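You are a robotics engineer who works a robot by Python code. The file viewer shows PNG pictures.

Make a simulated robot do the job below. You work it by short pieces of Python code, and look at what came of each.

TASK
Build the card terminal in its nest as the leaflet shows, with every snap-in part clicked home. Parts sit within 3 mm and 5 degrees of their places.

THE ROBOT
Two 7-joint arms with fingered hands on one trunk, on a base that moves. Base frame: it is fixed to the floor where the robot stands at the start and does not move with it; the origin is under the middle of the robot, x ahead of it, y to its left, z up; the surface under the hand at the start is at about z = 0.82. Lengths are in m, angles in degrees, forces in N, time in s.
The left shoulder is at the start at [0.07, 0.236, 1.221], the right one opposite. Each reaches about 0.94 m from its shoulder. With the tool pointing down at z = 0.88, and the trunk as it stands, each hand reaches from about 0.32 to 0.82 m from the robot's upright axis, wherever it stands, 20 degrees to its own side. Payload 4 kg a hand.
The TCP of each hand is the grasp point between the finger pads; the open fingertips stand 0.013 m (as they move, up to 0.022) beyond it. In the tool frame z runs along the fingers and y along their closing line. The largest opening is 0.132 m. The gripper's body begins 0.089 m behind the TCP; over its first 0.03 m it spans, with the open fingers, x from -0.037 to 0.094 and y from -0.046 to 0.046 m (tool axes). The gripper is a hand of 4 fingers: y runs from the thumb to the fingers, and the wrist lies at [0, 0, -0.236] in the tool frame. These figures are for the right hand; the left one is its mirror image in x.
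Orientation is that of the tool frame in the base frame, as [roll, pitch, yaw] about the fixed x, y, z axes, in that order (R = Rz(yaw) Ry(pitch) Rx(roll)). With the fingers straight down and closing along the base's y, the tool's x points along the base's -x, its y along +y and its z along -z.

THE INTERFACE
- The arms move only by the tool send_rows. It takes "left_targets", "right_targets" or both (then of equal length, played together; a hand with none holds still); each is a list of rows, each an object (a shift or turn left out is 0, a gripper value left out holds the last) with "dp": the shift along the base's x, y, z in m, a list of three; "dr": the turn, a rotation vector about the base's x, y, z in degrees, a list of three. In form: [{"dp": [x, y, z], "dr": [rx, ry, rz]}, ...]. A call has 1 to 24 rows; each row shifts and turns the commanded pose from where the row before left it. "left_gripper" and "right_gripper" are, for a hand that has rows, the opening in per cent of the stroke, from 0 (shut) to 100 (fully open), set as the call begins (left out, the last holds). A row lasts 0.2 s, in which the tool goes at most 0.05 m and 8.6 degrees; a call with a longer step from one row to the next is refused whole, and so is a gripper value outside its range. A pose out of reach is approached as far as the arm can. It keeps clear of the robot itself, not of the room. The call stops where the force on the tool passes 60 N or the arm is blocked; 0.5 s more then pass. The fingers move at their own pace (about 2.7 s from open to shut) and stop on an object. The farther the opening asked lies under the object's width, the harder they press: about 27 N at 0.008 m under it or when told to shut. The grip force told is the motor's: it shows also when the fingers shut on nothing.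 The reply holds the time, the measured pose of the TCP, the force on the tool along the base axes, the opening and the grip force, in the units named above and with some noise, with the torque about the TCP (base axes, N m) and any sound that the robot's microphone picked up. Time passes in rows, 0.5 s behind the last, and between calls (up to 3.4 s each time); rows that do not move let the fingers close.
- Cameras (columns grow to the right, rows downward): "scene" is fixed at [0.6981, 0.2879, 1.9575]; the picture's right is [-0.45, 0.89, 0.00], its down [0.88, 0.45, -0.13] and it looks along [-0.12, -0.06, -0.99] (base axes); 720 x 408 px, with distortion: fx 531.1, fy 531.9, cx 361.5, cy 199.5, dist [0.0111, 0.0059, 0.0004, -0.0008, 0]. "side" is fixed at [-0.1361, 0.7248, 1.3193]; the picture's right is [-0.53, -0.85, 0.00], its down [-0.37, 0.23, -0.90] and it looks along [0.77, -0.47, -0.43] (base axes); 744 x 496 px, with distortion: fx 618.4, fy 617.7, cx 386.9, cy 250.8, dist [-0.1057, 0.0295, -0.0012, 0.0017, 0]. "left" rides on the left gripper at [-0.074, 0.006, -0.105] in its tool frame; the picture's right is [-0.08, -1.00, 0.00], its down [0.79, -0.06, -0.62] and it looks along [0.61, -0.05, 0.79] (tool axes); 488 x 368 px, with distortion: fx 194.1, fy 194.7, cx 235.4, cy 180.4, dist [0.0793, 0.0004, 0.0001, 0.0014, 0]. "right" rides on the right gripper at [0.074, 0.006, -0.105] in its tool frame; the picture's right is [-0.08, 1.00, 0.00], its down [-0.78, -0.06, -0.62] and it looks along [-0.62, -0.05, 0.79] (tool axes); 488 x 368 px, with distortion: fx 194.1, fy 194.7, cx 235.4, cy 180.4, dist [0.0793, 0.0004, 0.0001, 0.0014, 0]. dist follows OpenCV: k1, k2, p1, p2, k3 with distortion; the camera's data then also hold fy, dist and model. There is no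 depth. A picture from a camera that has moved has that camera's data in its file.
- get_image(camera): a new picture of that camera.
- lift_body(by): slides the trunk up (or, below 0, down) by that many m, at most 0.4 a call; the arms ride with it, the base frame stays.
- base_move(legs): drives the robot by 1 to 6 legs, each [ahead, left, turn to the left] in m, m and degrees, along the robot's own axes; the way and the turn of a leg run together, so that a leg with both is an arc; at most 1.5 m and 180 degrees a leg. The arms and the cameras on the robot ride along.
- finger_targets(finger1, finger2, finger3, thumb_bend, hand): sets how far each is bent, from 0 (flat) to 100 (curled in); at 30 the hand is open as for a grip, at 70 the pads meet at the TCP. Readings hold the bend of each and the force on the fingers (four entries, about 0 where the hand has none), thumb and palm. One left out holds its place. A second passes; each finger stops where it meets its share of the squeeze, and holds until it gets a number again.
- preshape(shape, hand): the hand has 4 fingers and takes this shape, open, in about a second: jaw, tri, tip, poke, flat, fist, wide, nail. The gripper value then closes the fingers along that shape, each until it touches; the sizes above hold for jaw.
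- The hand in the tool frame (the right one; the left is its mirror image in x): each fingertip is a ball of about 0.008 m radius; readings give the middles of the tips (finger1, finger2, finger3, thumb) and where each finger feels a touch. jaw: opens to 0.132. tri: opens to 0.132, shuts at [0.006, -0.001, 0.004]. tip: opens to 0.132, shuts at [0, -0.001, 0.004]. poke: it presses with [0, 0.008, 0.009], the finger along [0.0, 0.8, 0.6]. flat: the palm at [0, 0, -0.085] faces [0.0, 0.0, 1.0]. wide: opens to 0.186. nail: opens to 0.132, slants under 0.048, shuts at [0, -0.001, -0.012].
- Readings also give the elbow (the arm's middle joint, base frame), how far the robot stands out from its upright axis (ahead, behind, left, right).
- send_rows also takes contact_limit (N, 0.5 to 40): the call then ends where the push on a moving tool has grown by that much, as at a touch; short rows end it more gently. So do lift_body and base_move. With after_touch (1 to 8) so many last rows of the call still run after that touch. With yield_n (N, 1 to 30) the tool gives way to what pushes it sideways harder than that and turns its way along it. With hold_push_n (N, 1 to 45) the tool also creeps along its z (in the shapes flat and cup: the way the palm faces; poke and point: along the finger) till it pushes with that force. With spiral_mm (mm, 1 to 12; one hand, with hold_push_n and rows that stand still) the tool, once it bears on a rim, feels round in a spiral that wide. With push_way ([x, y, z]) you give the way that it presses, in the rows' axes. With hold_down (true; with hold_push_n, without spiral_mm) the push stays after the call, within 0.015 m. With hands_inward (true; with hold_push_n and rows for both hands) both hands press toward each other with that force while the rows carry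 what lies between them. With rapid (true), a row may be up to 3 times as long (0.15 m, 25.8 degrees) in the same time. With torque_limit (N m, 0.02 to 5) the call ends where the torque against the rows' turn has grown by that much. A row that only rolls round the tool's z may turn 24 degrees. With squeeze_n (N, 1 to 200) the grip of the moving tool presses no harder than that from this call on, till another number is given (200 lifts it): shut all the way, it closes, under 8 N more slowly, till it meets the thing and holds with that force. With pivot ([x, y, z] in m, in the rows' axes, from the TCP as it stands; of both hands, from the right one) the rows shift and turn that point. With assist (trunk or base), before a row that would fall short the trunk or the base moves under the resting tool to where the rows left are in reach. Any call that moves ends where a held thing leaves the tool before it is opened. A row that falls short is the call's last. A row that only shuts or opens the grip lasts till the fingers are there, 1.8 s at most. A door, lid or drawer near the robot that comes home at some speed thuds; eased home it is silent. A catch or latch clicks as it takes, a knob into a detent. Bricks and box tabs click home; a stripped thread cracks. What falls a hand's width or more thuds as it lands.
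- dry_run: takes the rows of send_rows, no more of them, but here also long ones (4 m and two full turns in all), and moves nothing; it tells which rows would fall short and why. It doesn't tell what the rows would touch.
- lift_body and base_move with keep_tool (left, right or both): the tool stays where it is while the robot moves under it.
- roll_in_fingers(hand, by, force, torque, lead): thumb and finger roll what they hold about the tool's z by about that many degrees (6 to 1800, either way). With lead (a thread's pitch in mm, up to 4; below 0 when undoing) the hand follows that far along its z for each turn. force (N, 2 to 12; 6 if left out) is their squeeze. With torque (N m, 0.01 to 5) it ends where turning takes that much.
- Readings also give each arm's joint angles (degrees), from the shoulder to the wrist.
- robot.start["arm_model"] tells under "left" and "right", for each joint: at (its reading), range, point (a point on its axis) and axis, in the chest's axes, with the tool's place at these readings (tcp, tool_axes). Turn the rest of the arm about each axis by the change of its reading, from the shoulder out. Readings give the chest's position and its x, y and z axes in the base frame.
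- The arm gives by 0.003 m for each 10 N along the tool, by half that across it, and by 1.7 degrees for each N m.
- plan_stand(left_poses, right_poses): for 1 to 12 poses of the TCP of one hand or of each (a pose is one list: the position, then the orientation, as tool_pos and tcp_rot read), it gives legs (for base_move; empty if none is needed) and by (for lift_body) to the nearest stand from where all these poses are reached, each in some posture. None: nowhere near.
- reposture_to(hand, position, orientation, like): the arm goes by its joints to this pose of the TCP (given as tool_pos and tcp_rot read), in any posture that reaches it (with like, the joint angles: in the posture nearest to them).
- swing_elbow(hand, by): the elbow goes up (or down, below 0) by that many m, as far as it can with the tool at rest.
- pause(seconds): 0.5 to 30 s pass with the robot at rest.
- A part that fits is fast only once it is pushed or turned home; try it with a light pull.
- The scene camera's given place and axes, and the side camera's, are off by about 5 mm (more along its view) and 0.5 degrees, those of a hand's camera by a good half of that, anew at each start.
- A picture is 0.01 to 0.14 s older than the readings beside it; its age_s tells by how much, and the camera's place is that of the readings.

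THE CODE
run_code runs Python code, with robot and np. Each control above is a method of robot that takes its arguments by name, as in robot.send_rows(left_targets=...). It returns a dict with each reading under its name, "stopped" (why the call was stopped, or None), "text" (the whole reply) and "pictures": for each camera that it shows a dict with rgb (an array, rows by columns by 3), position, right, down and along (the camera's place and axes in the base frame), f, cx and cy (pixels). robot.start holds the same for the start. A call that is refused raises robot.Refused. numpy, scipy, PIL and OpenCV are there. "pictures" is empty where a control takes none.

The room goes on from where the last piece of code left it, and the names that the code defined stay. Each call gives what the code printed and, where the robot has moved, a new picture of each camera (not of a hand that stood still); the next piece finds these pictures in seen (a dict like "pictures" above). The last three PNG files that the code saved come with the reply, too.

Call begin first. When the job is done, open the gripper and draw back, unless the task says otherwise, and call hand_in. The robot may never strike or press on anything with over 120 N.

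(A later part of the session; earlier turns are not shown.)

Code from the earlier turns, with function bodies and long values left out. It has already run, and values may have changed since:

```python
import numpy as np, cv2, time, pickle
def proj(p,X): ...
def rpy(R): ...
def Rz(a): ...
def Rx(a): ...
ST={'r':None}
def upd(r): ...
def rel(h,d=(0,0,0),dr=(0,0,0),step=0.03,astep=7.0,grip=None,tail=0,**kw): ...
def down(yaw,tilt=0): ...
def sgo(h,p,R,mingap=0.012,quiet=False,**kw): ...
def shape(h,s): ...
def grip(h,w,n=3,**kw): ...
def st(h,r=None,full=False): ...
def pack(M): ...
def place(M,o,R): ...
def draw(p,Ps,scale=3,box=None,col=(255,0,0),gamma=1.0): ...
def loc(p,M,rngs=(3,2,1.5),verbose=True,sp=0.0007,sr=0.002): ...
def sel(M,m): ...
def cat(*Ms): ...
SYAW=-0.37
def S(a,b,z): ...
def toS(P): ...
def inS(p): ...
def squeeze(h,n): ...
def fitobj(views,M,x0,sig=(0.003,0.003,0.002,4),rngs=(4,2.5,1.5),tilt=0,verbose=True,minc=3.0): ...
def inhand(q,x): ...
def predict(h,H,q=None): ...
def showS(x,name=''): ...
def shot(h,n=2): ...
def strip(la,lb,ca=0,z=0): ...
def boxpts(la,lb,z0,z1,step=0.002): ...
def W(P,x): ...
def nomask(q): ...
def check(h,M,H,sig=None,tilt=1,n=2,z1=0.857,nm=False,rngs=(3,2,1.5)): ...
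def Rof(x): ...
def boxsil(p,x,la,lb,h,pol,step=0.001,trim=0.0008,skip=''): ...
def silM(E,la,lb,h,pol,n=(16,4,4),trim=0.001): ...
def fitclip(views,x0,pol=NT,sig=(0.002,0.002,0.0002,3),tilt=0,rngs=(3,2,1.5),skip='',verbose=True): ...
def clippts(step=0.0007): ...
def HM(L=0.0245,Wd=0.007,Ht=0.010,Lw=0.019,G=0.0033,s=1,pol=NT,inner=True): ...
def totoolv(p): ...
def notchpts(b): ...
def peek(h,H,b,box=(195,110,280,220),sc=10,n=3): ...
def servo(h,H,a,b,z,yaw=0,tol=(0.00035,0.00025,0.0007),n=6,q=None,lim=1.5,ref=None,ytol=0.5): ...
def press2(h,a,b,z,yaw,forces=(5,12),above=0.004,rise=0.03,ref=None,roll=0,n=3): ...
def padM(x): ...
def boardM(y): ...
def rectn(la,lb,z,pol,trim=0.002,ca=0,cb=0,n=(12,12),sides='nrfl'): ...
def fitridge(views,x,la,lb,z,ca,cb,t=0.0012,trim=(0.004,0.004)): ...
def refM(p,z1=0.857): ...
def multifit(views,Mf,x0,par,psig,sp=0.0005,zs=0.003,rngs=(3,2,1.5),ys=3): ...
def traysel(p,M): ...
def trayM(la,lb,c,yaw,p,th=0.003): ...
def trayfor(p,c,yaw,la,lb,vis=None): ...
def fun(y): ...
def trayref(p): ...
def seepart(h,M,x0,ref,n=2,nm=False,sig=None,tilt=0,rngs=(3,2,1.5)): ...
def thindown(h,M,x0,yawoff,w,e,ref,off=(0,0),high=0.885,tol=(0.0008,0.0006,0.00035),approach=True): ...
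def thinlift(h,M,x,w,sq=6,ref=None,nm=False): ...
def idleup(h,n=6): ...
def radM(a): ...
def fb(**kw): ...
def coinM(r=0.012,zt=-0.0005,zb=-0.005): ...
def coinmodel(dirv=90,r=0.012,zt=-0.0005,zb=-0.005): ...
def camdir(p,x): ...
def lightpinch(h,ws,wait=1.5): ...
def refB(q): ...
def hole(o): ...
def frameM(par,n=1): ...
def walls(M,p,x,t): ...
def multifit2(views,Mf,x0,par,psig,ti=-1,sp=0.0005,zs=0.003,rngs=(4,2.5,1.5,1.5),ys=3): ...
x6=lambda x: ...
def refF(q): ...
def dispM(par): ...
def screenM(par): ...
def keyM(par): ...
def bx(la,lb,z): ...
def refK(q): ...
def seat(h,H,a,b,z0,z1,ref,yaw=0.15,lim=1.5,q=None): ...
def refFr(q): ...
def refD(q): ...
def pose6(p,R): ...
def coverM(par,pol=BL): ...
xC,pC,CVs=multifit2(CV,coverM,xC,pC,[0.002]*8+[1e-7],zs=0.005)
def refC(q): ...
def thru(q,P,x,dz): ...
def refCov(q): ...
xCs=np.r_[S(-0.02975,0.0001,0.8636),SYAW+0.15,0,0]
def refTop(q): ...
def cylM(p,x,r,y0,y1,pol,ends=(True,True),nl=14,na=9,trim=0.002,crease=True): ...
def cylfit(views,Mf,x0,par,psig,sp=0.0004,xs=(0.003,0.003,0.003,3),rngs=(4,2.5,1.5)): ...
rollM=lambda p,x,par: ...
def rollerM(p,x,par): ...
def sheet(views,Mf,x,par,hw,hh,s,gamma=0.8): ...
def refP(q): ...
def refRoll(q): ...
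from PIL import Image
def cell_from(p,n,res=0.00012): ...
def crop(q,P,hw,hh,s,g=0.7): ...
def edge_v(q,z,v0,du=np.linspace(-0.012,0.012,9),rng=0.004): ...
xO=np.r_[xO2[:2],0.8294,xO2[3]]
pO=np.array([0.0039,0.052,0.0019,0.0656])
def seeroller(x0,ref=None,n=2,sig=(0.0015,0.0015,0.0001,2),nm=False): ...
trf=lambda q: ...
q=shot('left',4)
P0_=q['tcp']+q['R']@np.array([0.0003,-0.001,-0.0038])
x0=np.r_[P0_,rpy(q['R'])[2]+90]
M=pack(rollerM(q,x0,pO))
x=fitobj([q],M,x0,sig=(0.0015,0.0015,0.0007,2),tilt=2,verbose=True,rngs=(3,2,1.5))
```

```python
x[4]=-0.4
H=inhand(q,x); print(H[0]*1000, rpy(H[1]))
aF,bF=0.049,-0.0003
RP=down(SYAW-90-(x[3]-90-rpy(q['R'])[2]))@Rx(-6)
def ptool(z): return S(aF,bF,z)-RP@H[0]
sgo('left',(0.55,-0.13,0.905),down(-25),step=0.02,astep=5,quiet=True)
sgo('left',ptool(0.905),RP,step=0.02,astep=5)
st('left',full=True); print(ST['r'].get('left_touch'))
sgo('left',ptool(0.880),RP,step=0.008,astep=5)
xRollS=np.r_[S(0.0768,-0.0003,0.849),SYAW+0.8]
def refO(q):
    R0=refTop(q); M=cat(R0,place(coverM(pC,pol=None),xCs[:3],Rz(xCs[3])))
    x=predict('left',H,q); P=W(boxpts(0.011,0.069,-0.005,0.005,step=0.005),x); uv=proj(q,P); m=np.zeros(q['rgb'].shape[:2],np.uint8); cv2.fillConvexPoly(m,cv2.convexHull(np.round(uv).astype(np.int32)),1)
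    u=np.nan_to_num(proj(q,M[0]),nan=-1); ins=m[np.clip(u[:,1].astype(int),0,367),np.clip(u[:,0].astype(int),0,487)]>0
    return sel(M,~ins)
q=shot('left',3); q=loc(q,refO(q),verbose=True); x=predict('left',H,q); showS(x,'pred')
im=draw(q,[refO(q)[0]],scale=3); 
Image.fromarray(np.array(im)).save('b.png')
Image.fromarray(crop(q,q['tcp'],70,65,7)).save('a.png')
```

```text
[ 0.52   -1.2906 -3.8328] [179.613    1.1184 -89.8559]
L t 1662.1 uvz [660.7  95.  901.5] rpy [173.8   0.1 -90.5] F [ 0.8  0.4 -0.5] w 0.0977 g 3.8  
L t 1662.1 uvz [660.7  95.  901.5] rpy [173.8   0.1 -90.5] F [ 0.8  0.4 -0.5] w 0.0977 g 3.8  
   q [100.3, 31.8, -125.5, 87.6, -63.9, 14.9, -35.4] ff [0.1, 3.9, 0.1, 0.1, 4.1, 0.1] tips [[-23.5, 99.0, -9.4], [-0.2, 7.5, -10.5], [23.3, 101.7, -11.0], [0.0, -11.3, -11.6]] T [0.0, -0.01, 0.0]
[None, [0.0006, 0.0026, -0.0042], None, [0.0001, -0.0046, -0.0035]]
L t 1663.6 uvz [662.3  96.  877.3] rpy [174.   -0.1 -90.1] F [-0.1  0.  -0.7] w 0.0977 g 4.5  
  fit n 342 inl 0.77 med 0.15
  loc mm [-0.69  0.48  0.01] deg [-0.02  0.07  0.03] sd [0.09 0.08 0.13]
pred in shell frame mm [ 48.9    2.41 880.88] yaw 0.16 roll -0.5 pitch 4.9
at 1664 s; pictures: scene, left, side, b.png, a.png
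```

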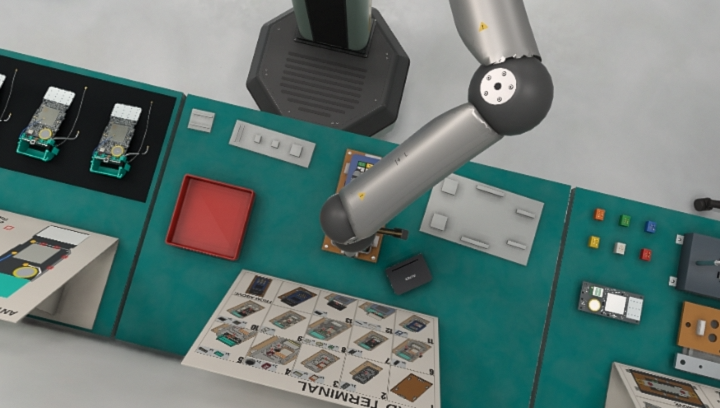

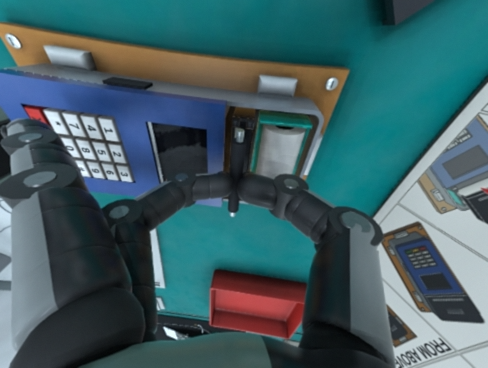

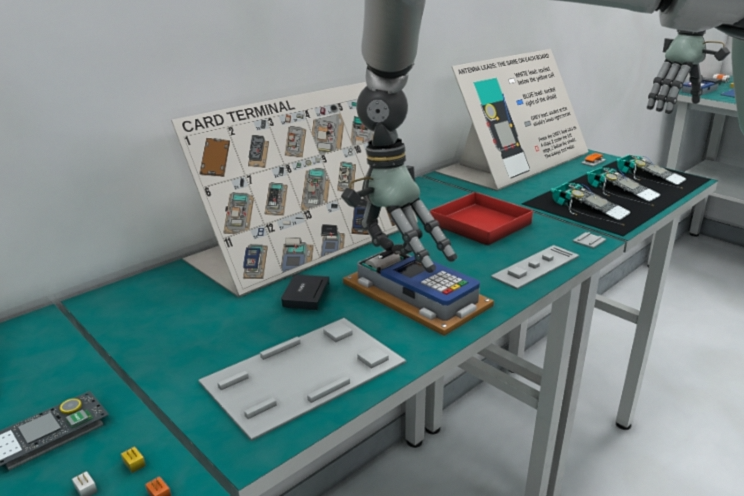

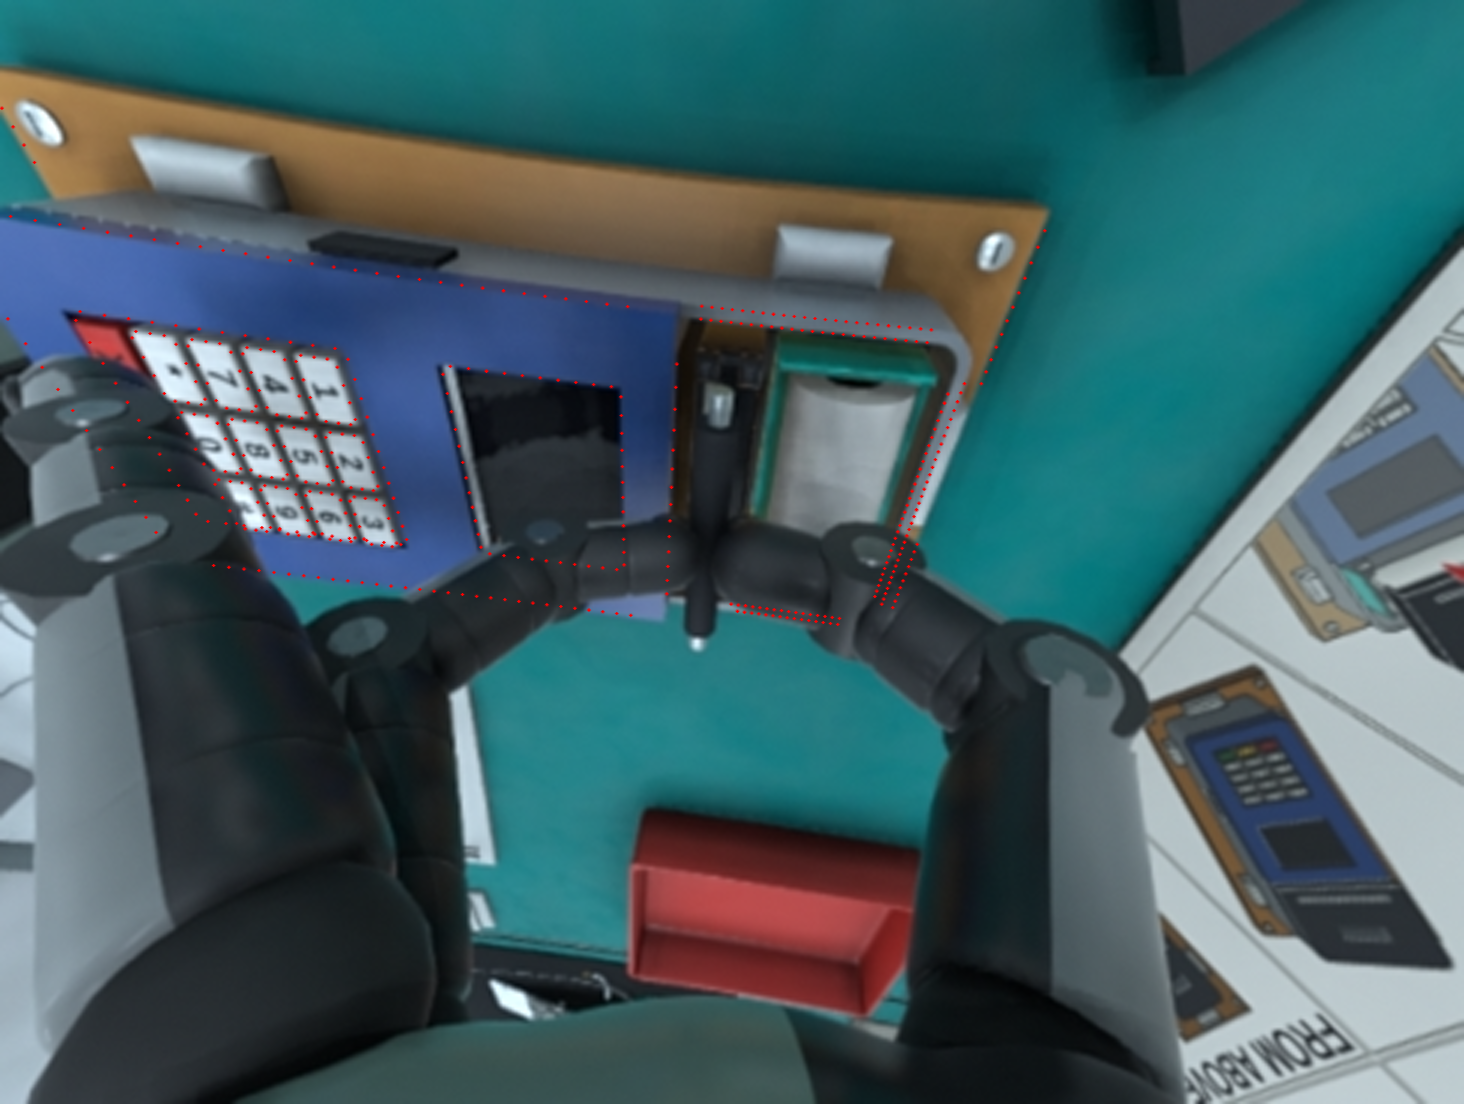

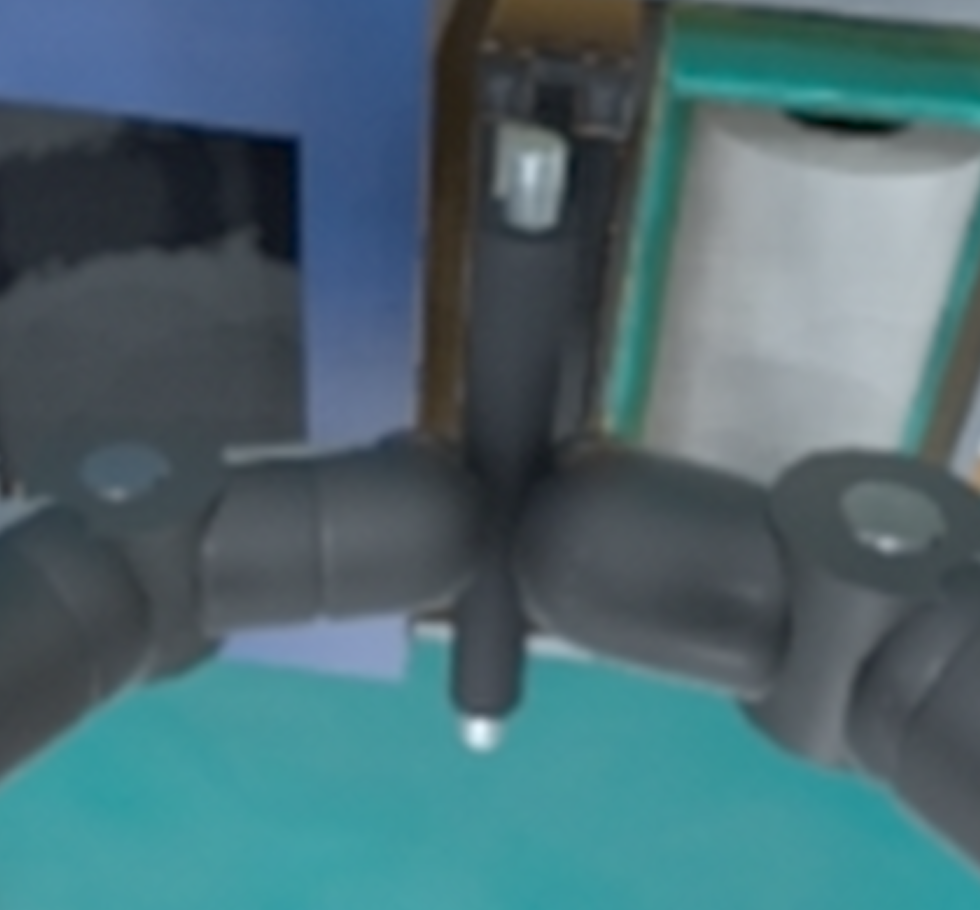

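```python
q,x=servo('left',H,aF,bF,0.8685,yaw=0,ref=refO,lim=1.5,q=q,tol=(0.0003,0.0003,0.0006),ytol=0.4)
showS(x,'pred'); st('left',full=True); print(ST['r'].get('left_touch'))
def forkpts():
    o=[]
    for sb in (-1,1):
        for a0,a1 in ((0.042,0.0468),(0.0512,0.056)):
            for a in np.linspace(a0,a1,4):
                for b in (0.027,0.0327): o.append(S(a,sb*b+bF,0.861))
    return np.array(o)
def cropd(q,P,hw,hh,s,Ps,g=0.55):
    im=crop(q,P,hw,hh,s,g).copy(); c=proj(q,np.array([P]))[0]
    for PP,col in zip(Ps,[(255,0,0),(255,255,0),(0,255,255)]):
        for u in proj(q,PP): cv2.circle(im,(int(round((u[0]-c[0]+hw)*s)),int(round((u[1]-c[1]+hh)*s))),1,col,-1)
    return im
Image.fromarray(cropd(q,q['tcp'],40,65,9,[forkpts()])).save('a.png')
```

```text
err mm [-0.1   2.71 12.38] dyaw -0.16 read-seen [ 0.8 -1.7  0.1]
  err mm [-0.27 -0.05 -0.21] dyaw -0.14 read-seen [ 0.1 -1.5 -1.3]
pred in shell frame mm [ 48.73  -0.35 868.29] yaw 0.14 roll -0.5 pitch 4.9
L t 1665.0 uvz [661.3  93.5 863.3] rpy [174.   -0.1 -90.1] F [ 0.8 -0.4  0.6] w 0.0977 g 3.5  
   q [95.8, 30.5, -125.9, 84.5, -60.9, 12.7, -35.8] ff [0.0, 3.9, 0.1, 0.0, 4.1, 0.0] tips [[-23.5, 99.0, -9.4], [-0.2, 7.5, -10.5], [23.3, 101.7, -11.0], [0.0, -11.3, -11.6]] T [-0.01, 0.03, 0.02]
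[None, [-0.0007, 0.0034, -0.0045], None, [-0.0001, -0.0051, -0.0046]]
at 1665 s; pictures: scene, left, side, a.png
```

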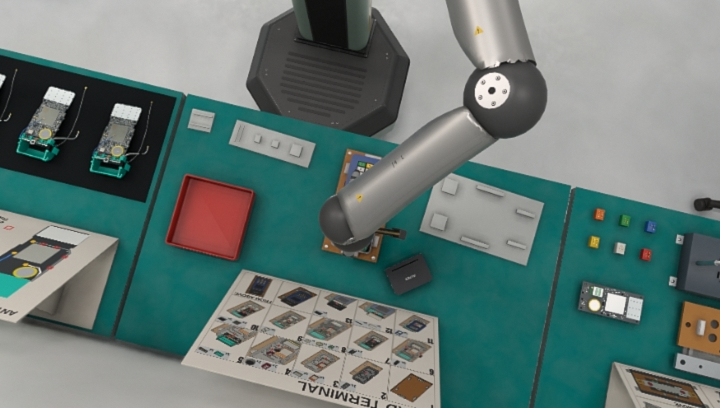

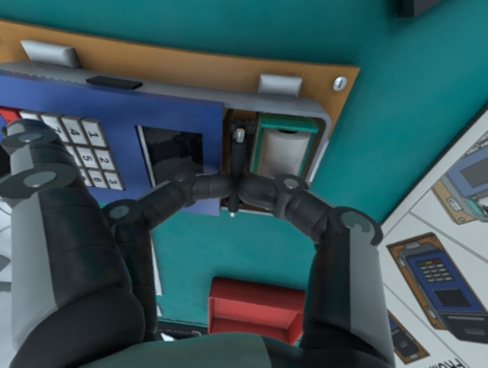

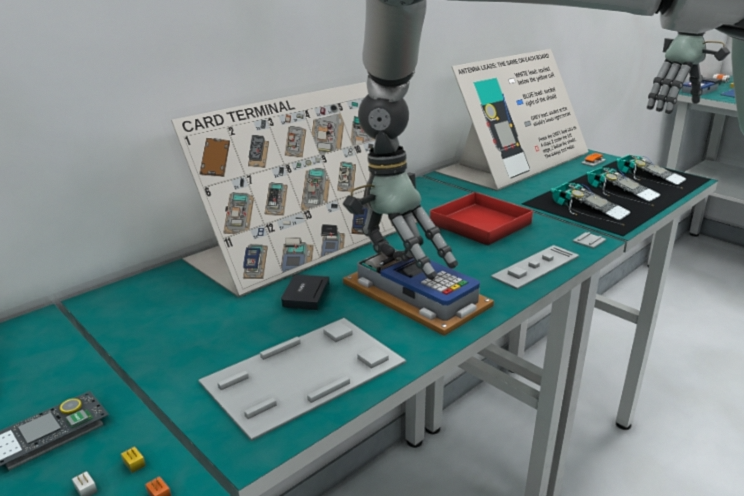

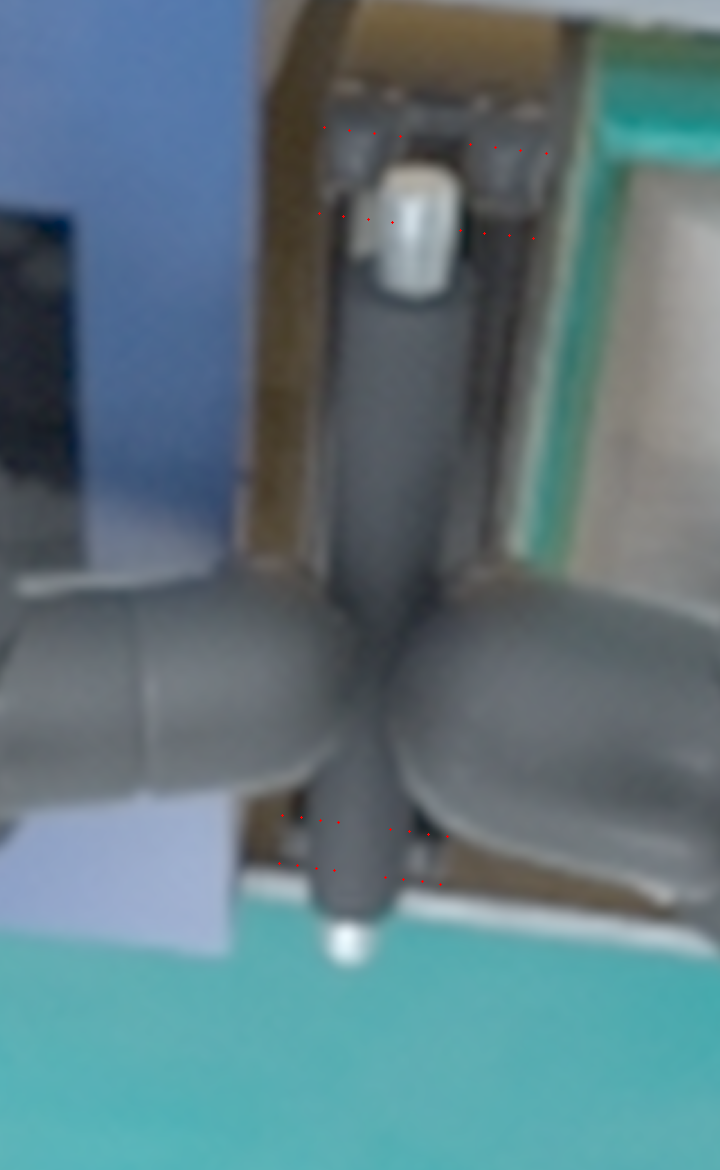

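```python
q,x=servo('left',H,aF,bF,0.8643,yaw=0,ref=refO,lim=1.5,q=q,tol=(0.00025,0.0003,0.0004),ytol=0.4,n=3)
st('left',full=True); print(ST['r'].get('left_touch'))
r=rel('left',S(aF,bF,0.8622)-x[:3],step=0.0005,contact_limit=1.5,tail=1); st('left',full=True); print(ST['r'].get('left_touch'))
q=shot('left',3); q=loc(q,refO(q),verbose=False); x=predict('left',H,q); showS(x,'pred')
Image.fromarray(cropd(q,q['tcp'],40,65,9,[forkpts()])).save('a.png')
```

```text
err mm [-0.27 -0.05  3.99] dyaw -0.14 read-seen [ 0.1 -1.5 -1.3]
  err mm [ 0.02  0.53 -0.08] dyaw -0.14 read-seen [ 0.  -1.9  0.4]
  err mm [ 0.11 -2.83  0.5 ] dyaw -0.13 read-seen [0.6 0.6 0.3]
  err mm [ 0.26  2.38 -0.23] dyaw -0.14 read-seen [ 0.3 -1.7  0.4]
L t 1667.3 uvz [662.1  95.7 860.8] rpy [174.   -0.2 -90.1] F [ 0.1  0.8 -0.1] w 0.0977 g 3.8  
   q [95.3, 30.5, -126.1, 84.0, -60.6, 12.6, -36.3] ff [0.0, 4.0, 0.1, 0.0, 4.0, 0.1] tips [[-23.5, 99.0, -9.4], [-0.2, 7.5, -10.5], [23.3, 101.7, -11.0], [0.0, -11.3, -11.6]] T [-0.03, -0.03, -0.03]
[None, [0.0002, 0.0033, -0.0038], None, [0.0001, -0.0055, -0.0038]]
L t 1668.8 uvz [660.3  95.1 859.5] rpy [174.   -0.1 -90.1] F [-0.4 -0.2 -0.1] w 0.0977 g 4.5 STOP: stopped in row 5 (left hand): the force on the tool changed by as much as was asked; the comman 
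   q [95.3, 30.5, -126.0, 84.0, -60.6, 12.6, -36.2] ff [0.1, 4.5, 0.1, 0.1, 4.4, 0.0] tips [[-23.5, 99.0, -9.4], [-0.2, 7.5, -10.5], [23.3, 101.7, -11.0], [0.0, -11.3, -11.6]] T [0.02, -0.02, -0.01]
[None, [-0.0004, 0.0027, -0.0045], None, [0.0004, -0.0047, -0.0041]]
pred in shell frame mm [ 49.02   1.43 863.99] yaw 0.13 roll -0.5 pitch 5.0
at 1669 s; pictures: scene, left, side, a.png
```

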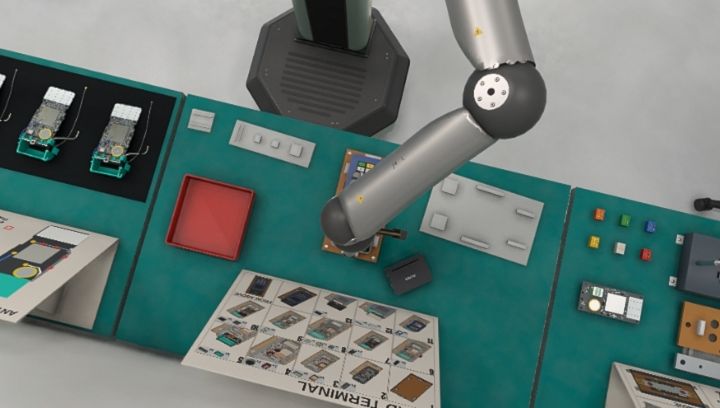

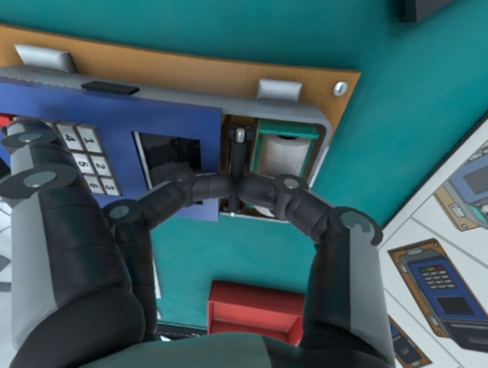

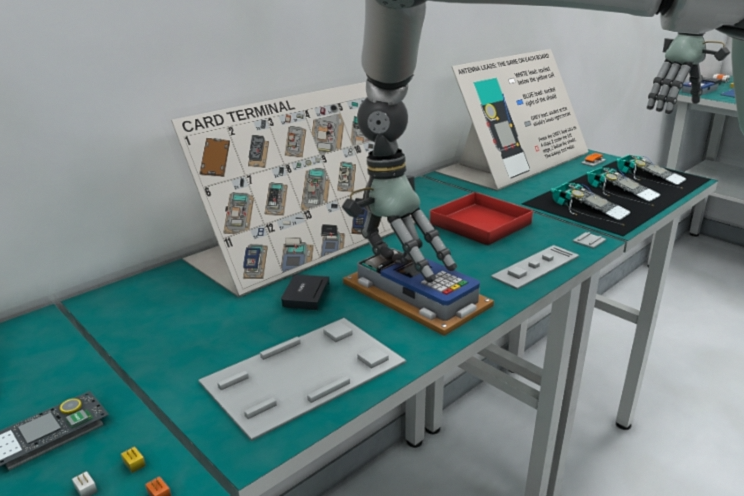

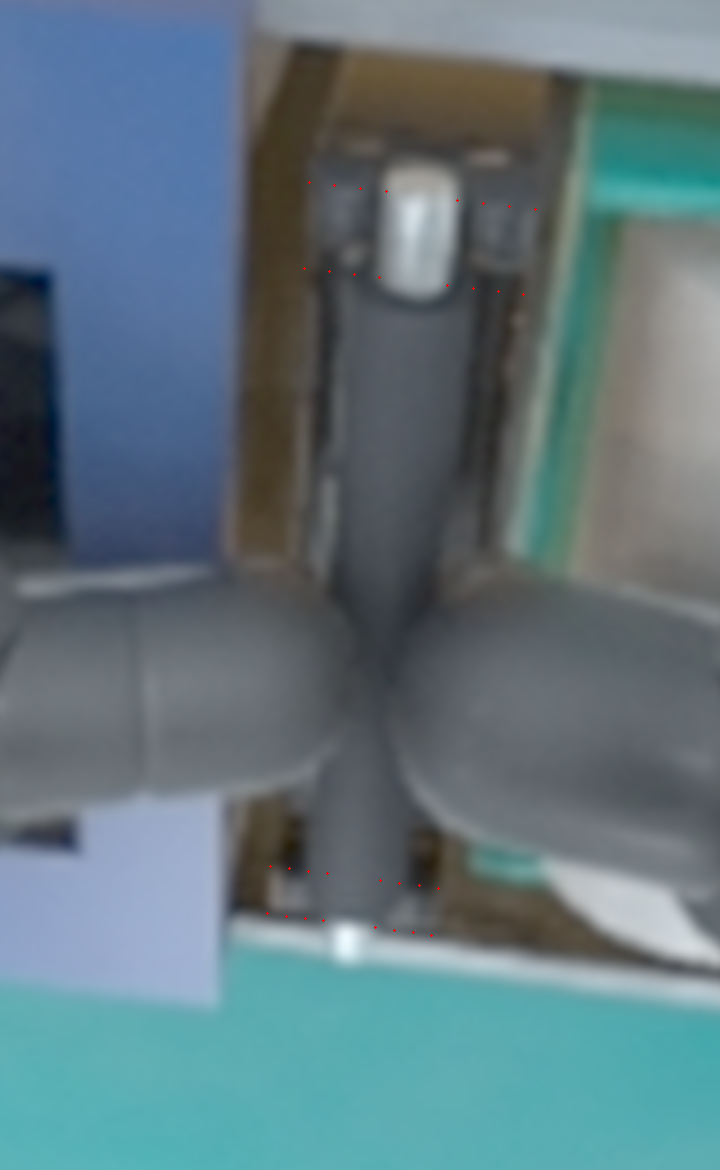

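```python
def nudge(h,H,a,b,z,ref,q,x,n=6,tol=(0.0003,0.00045,0.0005),gain=0.6,lim=2.5,cap=0.001):
    for i in range(n):
        e=toS(x[:3])-[a,b,z]; print('  err',(e*1000).round(2),'yaw %.2f'%(x[3]-SYAW))
        if (np.abs(e)<tol).all(): break
        d=np.where(np.abs(e)>np.array(tol)*0.7,np.clip(-e*gain,-cap,cap),0)
        r=rel(h,Rz(SYAW)@d,step=0.0006,contact_limit=lim,tail=1)
        q=shot(h,2); q=loc(q,ref(q),verbose=False); x=predict(h,H,q)
        if r['stopped']: st(h,full=True); print(r.get(h+'_touch')); break
    showS(x,'pred'); return q,x
q,x=nudge('left',H,aF,bF,0.8642,refO,q,x)
st('left',full=True)
Image.fromarray(cropd(q,q['tcp'],40,65,9,[forkpts()])).save('a.png')
```

```text
err [ 0.02  1.73 -0.21] yaw 0.13
  err [ 0.51  0.92 -0.02] yaw 0.13
  err [ 0.47  0.91 -0.04] yaw 0.11
  err [-0.55 -0.48 -0.25] yaw 0.12
  err [-0.52 -0.45 -0.26] yaw 0.13
  err [ 0.2   0.48 -0.49] yaw 0.11
pred in shell frame mm [ 49.     0.19 864.03] yaw 0.13 roll -0.5 pitch 5.0
L t 1673.2 uvz [661.8  93.6 859.5] rpy [174.   -0.1 -90.1] F [0.7 0.3 0.5] w 0.0977 g 4.5  
   q [95.2, 30.4, -125.9, 84.0, -60.7, 12.5, -36.1] ff [0.0, 4.0, 0.1, 0.0, 4.0, 0.0] tips [[-23.5, 99.0, -9.4], [-0.2, 7.5, -10.5], [21.6, 102.7, -13.2], [0.0, -11.3, -11.6]] T [0.0, 0.01, 0.01]
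at 1673 s; pictures: scene, side, a.png
```

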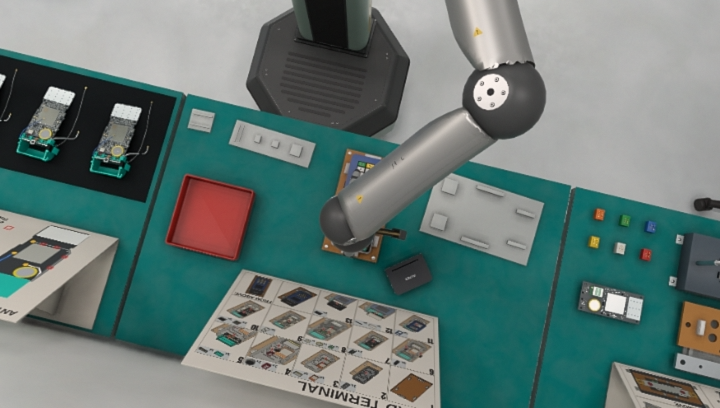

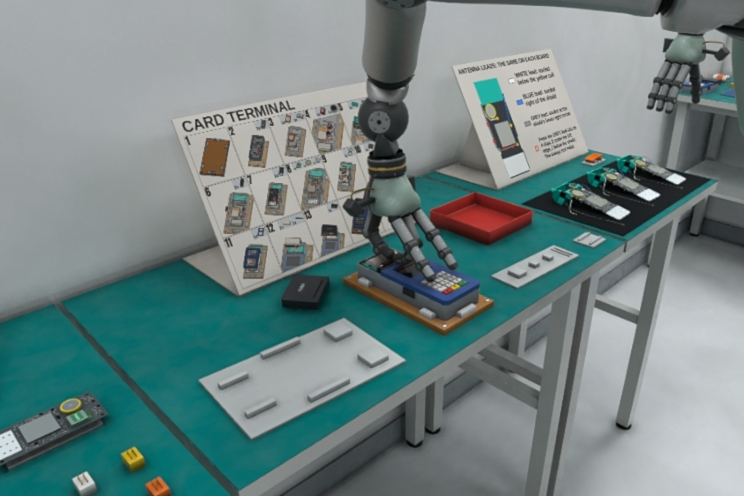

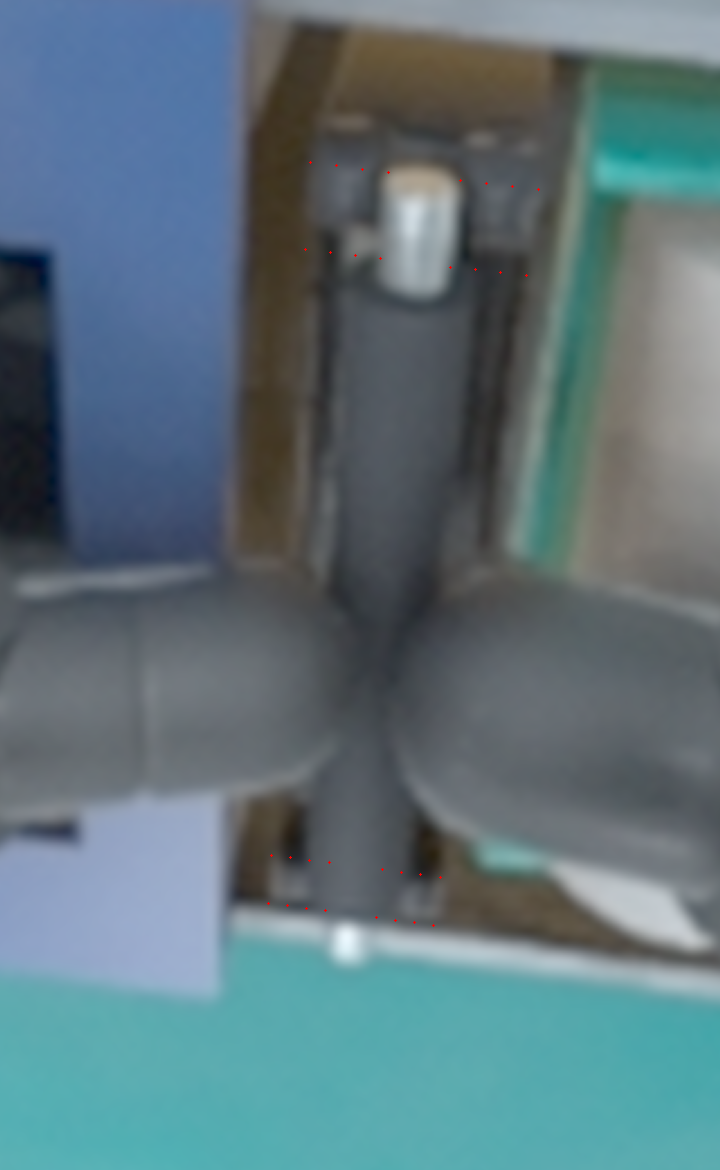

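```python
bF=0.0001
r=rel('left',[0,0,-0.0016],step=0.0005,contact_limit=2.0,tail=1); st('left',full=True); print(ST['r'].get('left_touch'))
q=shot('left',2); q=loc(q,refO(q),verbose=False); x=predict('left',H,q); showS(x,'pred')
Image.fromarray(cropd(q,q['tcp'],40,65,9,[forkpts()])).save('a.png')
```

```text
L t 1674.9 uvz [662.5  93.5 860.1] rpy [174.   -0.1 -90.1] F [-0.1  0.8 -0.3] w 0.0977 g 3.8 STOP: stopped in row 5 (left hand): the force on the tool changed by as much as was asked; the comman 
   q [95.2, 30.3, -125.8, 84.0, -60.7, 12.5, -36.0] ff [0.0, 4.3, 0.0, 0.0, 3.9, 0.1] tips [[-23.5, 99.0, -9.4], [-0.2, 7.5, -10.5], [21.6, 102.7, -13.2], [0.0, -11.3, -11.6]] T [0.0, 0.01, 0.03]
[None, [-0.0001, 0.0044, -0.0048], None, [-0.0003, -0.0055, -0.004]]
pred in shell frame mm [ 48.9   -0.61 863.86] yaw 0.11 roll -0.5 pitch 5.0
at 1675 s; pictures: scene, side, a.png
```

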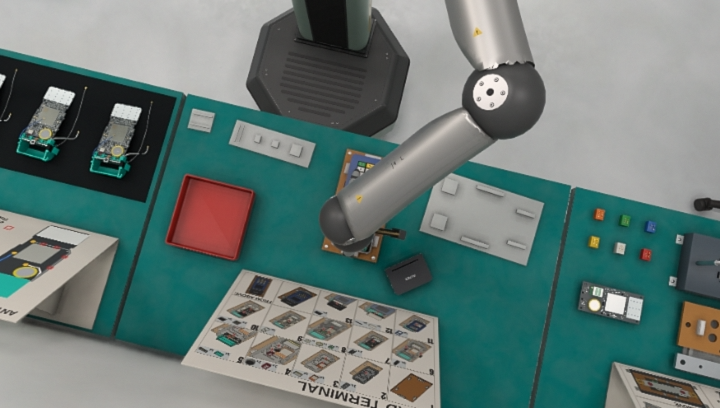

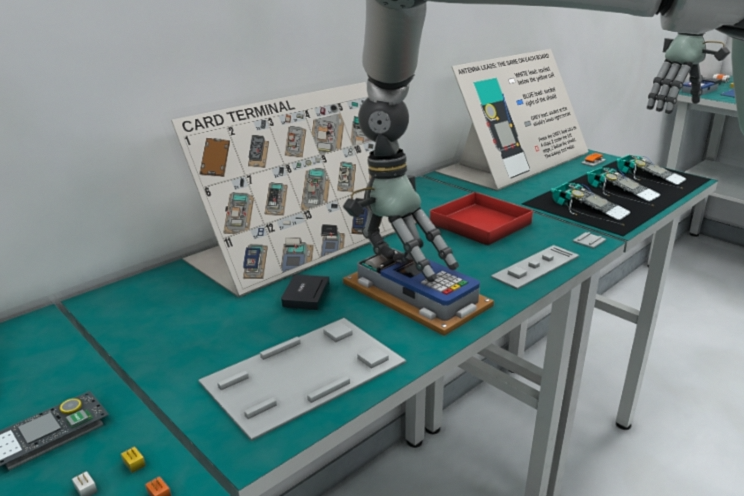

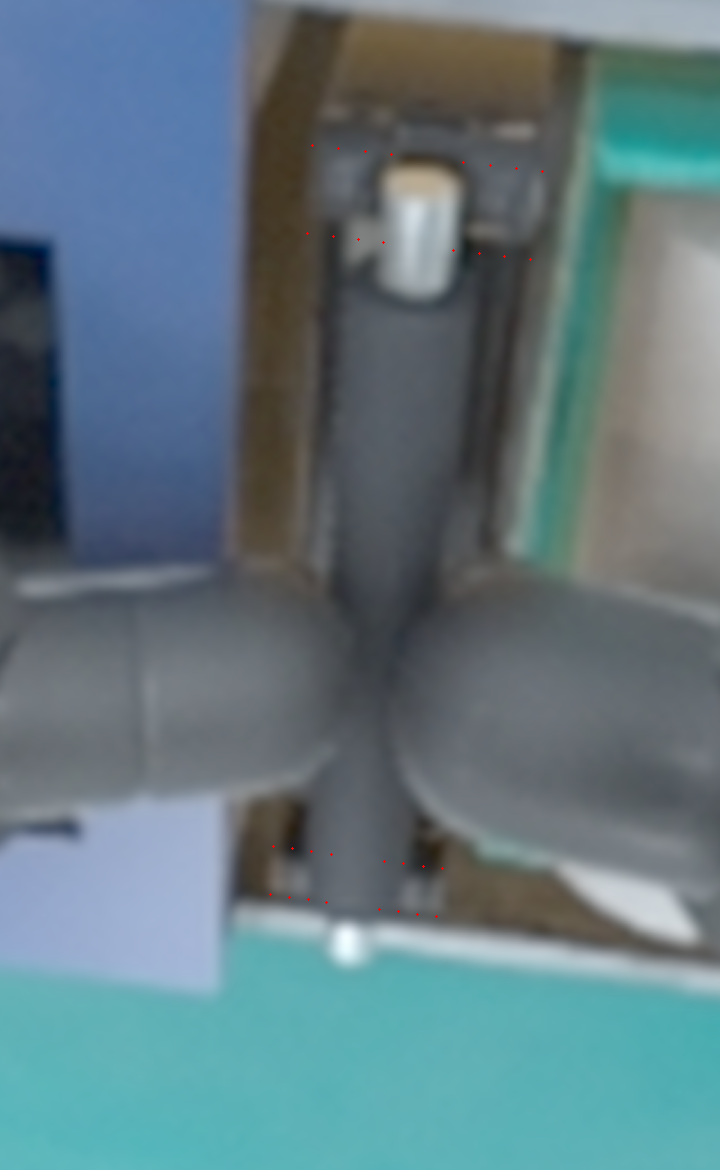

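```python
q,x=nudge('left',H,aF,bF,0.8641,refO,q,x,n=3,tol=(0.00035,0.0009,0.0005))
grip('left',0.0065,n=4); st('left',full=True); print(ST['r'].get('left_touch'))
q=shot('left',2); q=loc(q,refO(q),verbose=False)
Image.fromarray(cropd(q,q['tcp'],40,65,9,[forkpts()])).save('a.png')
```

```text
err [-0.1  -0.71 -0.24] yaw 0.11
pred in shell frame mm [ 48.9   -0.61 863.86] yaw 0.11 roll -0.5 pitch 5.0
L t 1676.2 uvz [662.5  93.3 860. ] rpy [174.   -0.1 -90.1] F [ 1.  -0.6  0. ] w 0.0059 g 0.1  
   q [95.2, 30.3, -125.8, 84.0, -60.7, 12.5, -36.0] ff [0.1, 0.2, 0.0, 0.0, 0.0, 0.1] tips [[-22.7, 98.2, -7.8], [0.4, 10.1, -10.9], [21.6, 102.7, -13.2], [0.2, -13.3, -11.7]] T [0.04, 0.02, -0.01]
None
at 1676 s; pictures: scene, left, side, a.png
```

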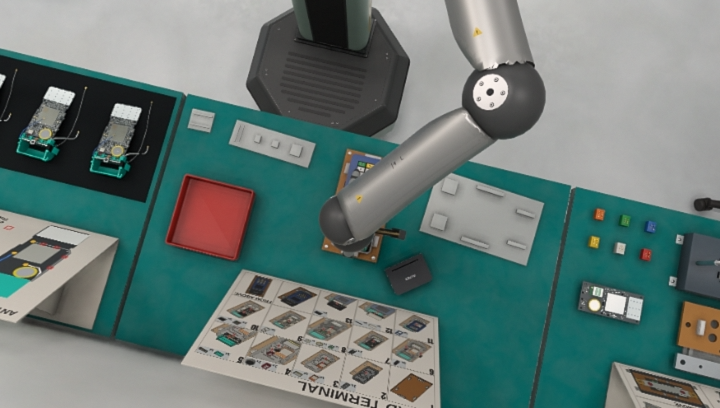

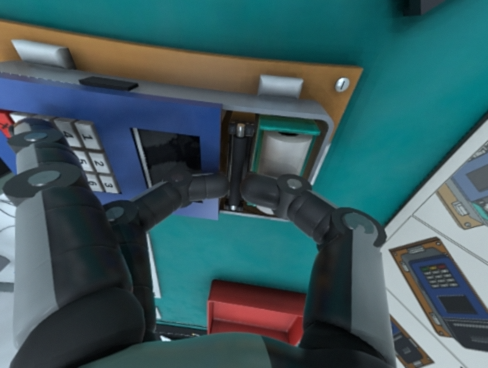

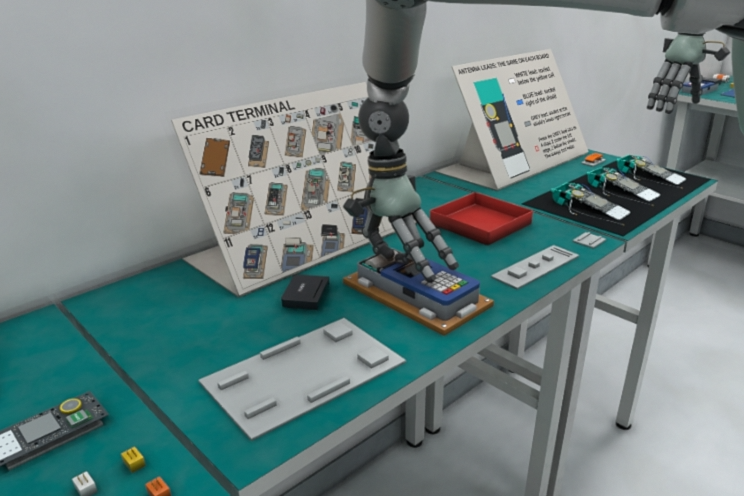

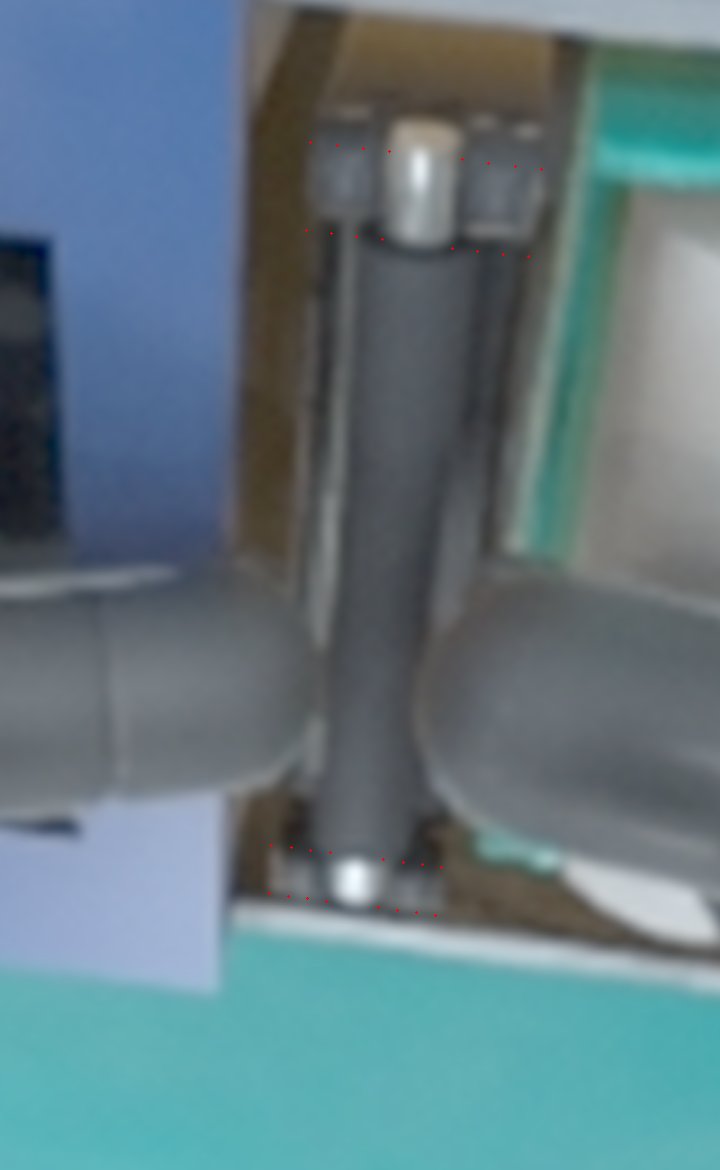

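```python
rel('left',[0,0,0.008],step=0.002,tail=0); squeeze('left',200); rel('left',[0,0,0.03],step=0.01,tail=1)
shape('left','poke'); upd(robot.pause(seconds=1.5))
sgo('left',S(0.049,0,0.905),down(0),step=0.02,astep=8)
sgo('left',S(0.075,0,0.89),down(0),step=0.01,astep=8)
def refT2(q): return cat(refTop(q),place(coverM(pC,pol=None),xCs[:3],Rz(xCs[3])))
q=shot('left',3); q=loc(q,refT2(q),verbose=True); qR1=q
x0=np.r_[S(0.049,0,0.859),SYAW]
xr=fitobj([q],pack(rollerM(q,x0,pO)),x0,sig=(0.0002,0.001,0.002,1),tilt=0,verbose=True); showS(xr,'roller')
Image.fromarray(crop(q,x0[:3],75,35,8,0.6)).save('a.png')
```

```text
L t 1685.0 uvz [660.9  95.5 905.7] rpy [-179.9    0.1    0. ] F [ 0.2 -0.5 -0.5] w 0.0 g 0.1  
L t 1686.2 uvz [690.   94.5 889.5] rpy [-179.9    0.2   -0.1] F [ 0.2 -0.9  0.5] w 0.0 g 0.0  
  fit n 181 inl 0.66 med 0.25
  loc mm [-0.28  0.34 -0.1 ] deg [-0.14  0.01  0.  ] sd [0.11 0.15 0.18]
  fit n 24 inl 0.75 med 0.13
  obj mm [663.15  94.08 857.16] yaw,roll,pitch [-0.1 -0.   0. ] sd [0.19 0.37 0.64] [0.38 0.   0.  ]
roller in shell frame mm [ 48.95  -0.71 857.16] yaw 0.27 roll -0.0 pitch 0.0
at 1686 s; pictures: scene, left, side, a.png
```

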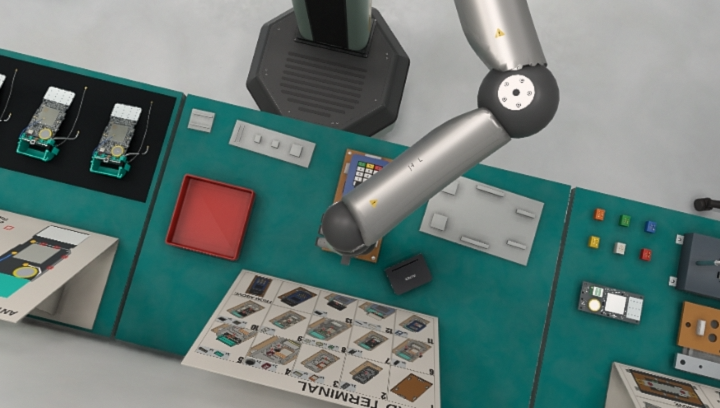

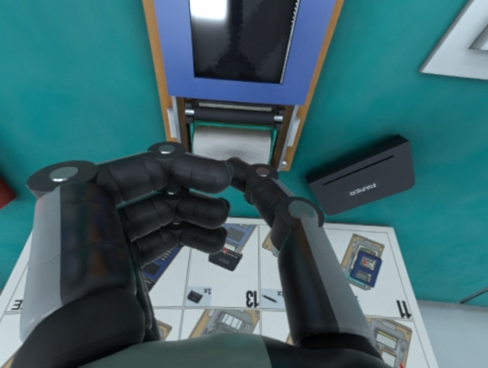

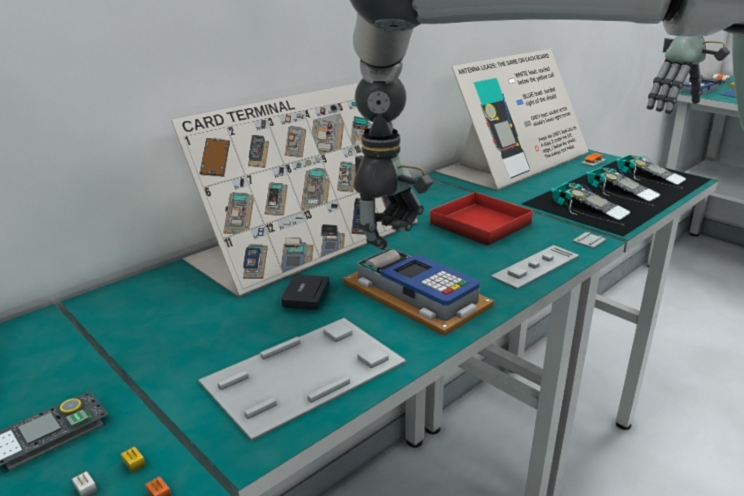

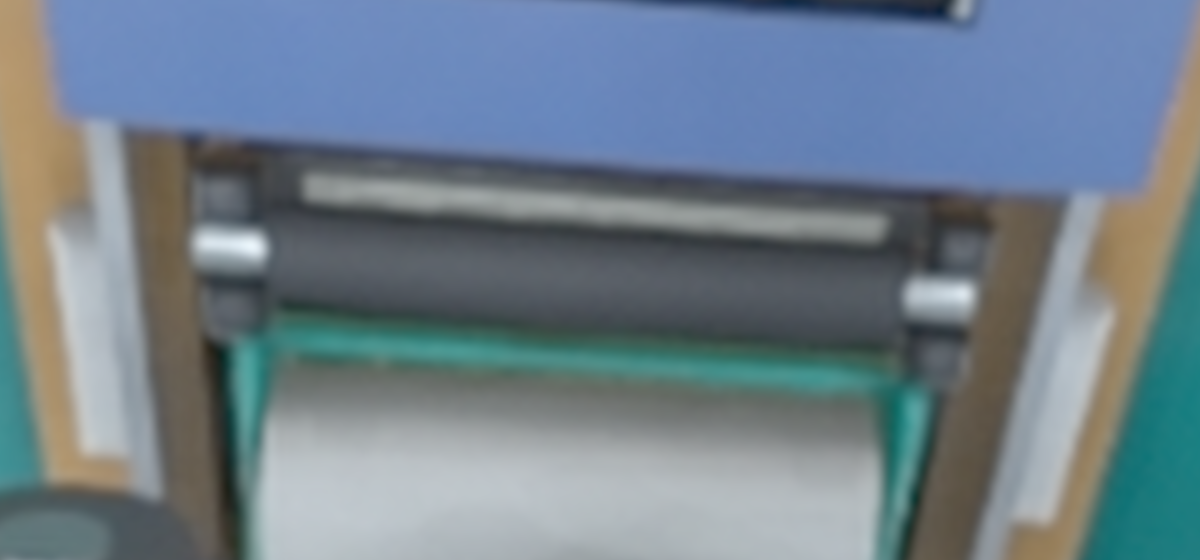

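```python
hd=press2('left',0.049,0.0,0.863,0,forces=(5,12),ref=refT2)
print(hd)
```

```text
over, err [ 0.6 -0.2  0.5]
L t 1690.3 uvz [663.3  94.3 877.1] rpy [-179.9    0.2   -0.1] F [ 0.4 -0.1  2.5] w 0.0 g 0.1 STOP: stopped in row 9 (left hand): the force on the tool changed by as much as was asked; the comman ['heard: snap']
   thumb low point (seen) [ 48.7   0.3 862.4] touch [None, None, None, [0.0005, 0.0029, 0.0149]] heard ['heard: snap']
['heard: snap']
at 1691 s; pictures: scene, left, side
```

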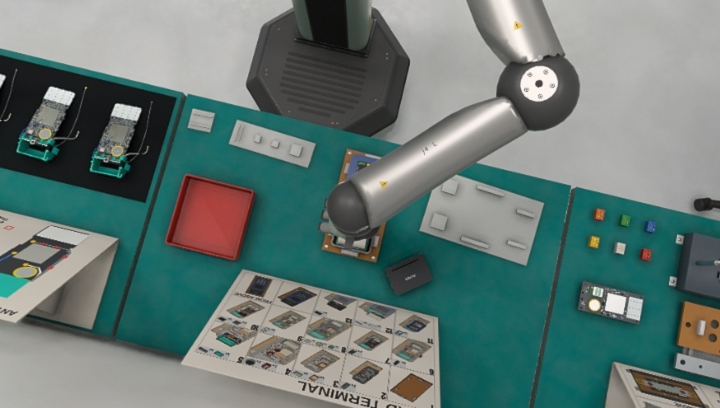

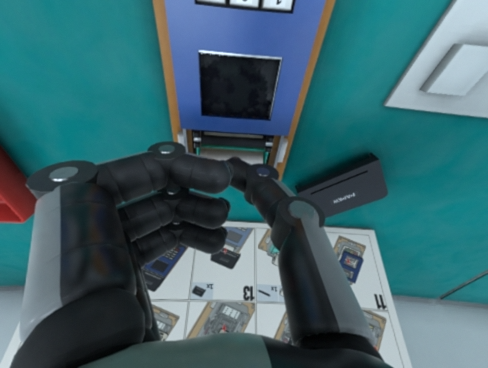

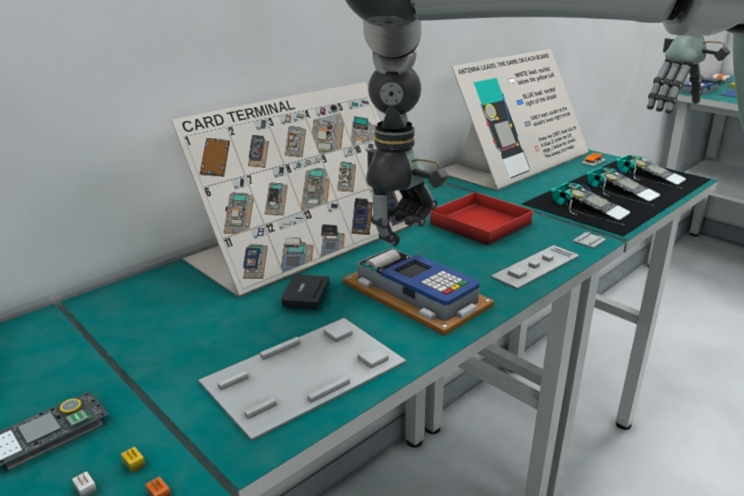

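```python
DV=[]
c=np.array([0.733,0.225])
def dirv(a): return np.array([np.cos(np.radians(a)),np.sin(np.radians(a))])
sgo('left',(0.69,0.15,0.91),down(15),step=0.025,astep=8,quiet=True)
for off,z,yw in [(-0.01,0.88,37),(0.02,0.875,37),(0.02,0.875,-8),(0.015,0.875,-53),(0.015,0.875,-98)]:
    p=np.r_[c+off*dirv(yw),z]
    try:
        sgo('left',p,down(yw),step=0.02,astep=8,quiet=True)
    except Exception as e:
        print('skip',yw,e); continue
    q=shot('left',3); DV.append(q)
P=np.r_[c,0.83]
ims=[crop(q,P,100,65,4,0.55) for q in DV]
while len(ims)%2: ims.append(ims[-1]*0)
Image.fromarray(np.vstack([np.hstack(ims[i:i+2]) for i in range(0,len(ims),2)])).save('a.png')
```

```text
at 1700 s; pictures: scene, left, side, a.png
```

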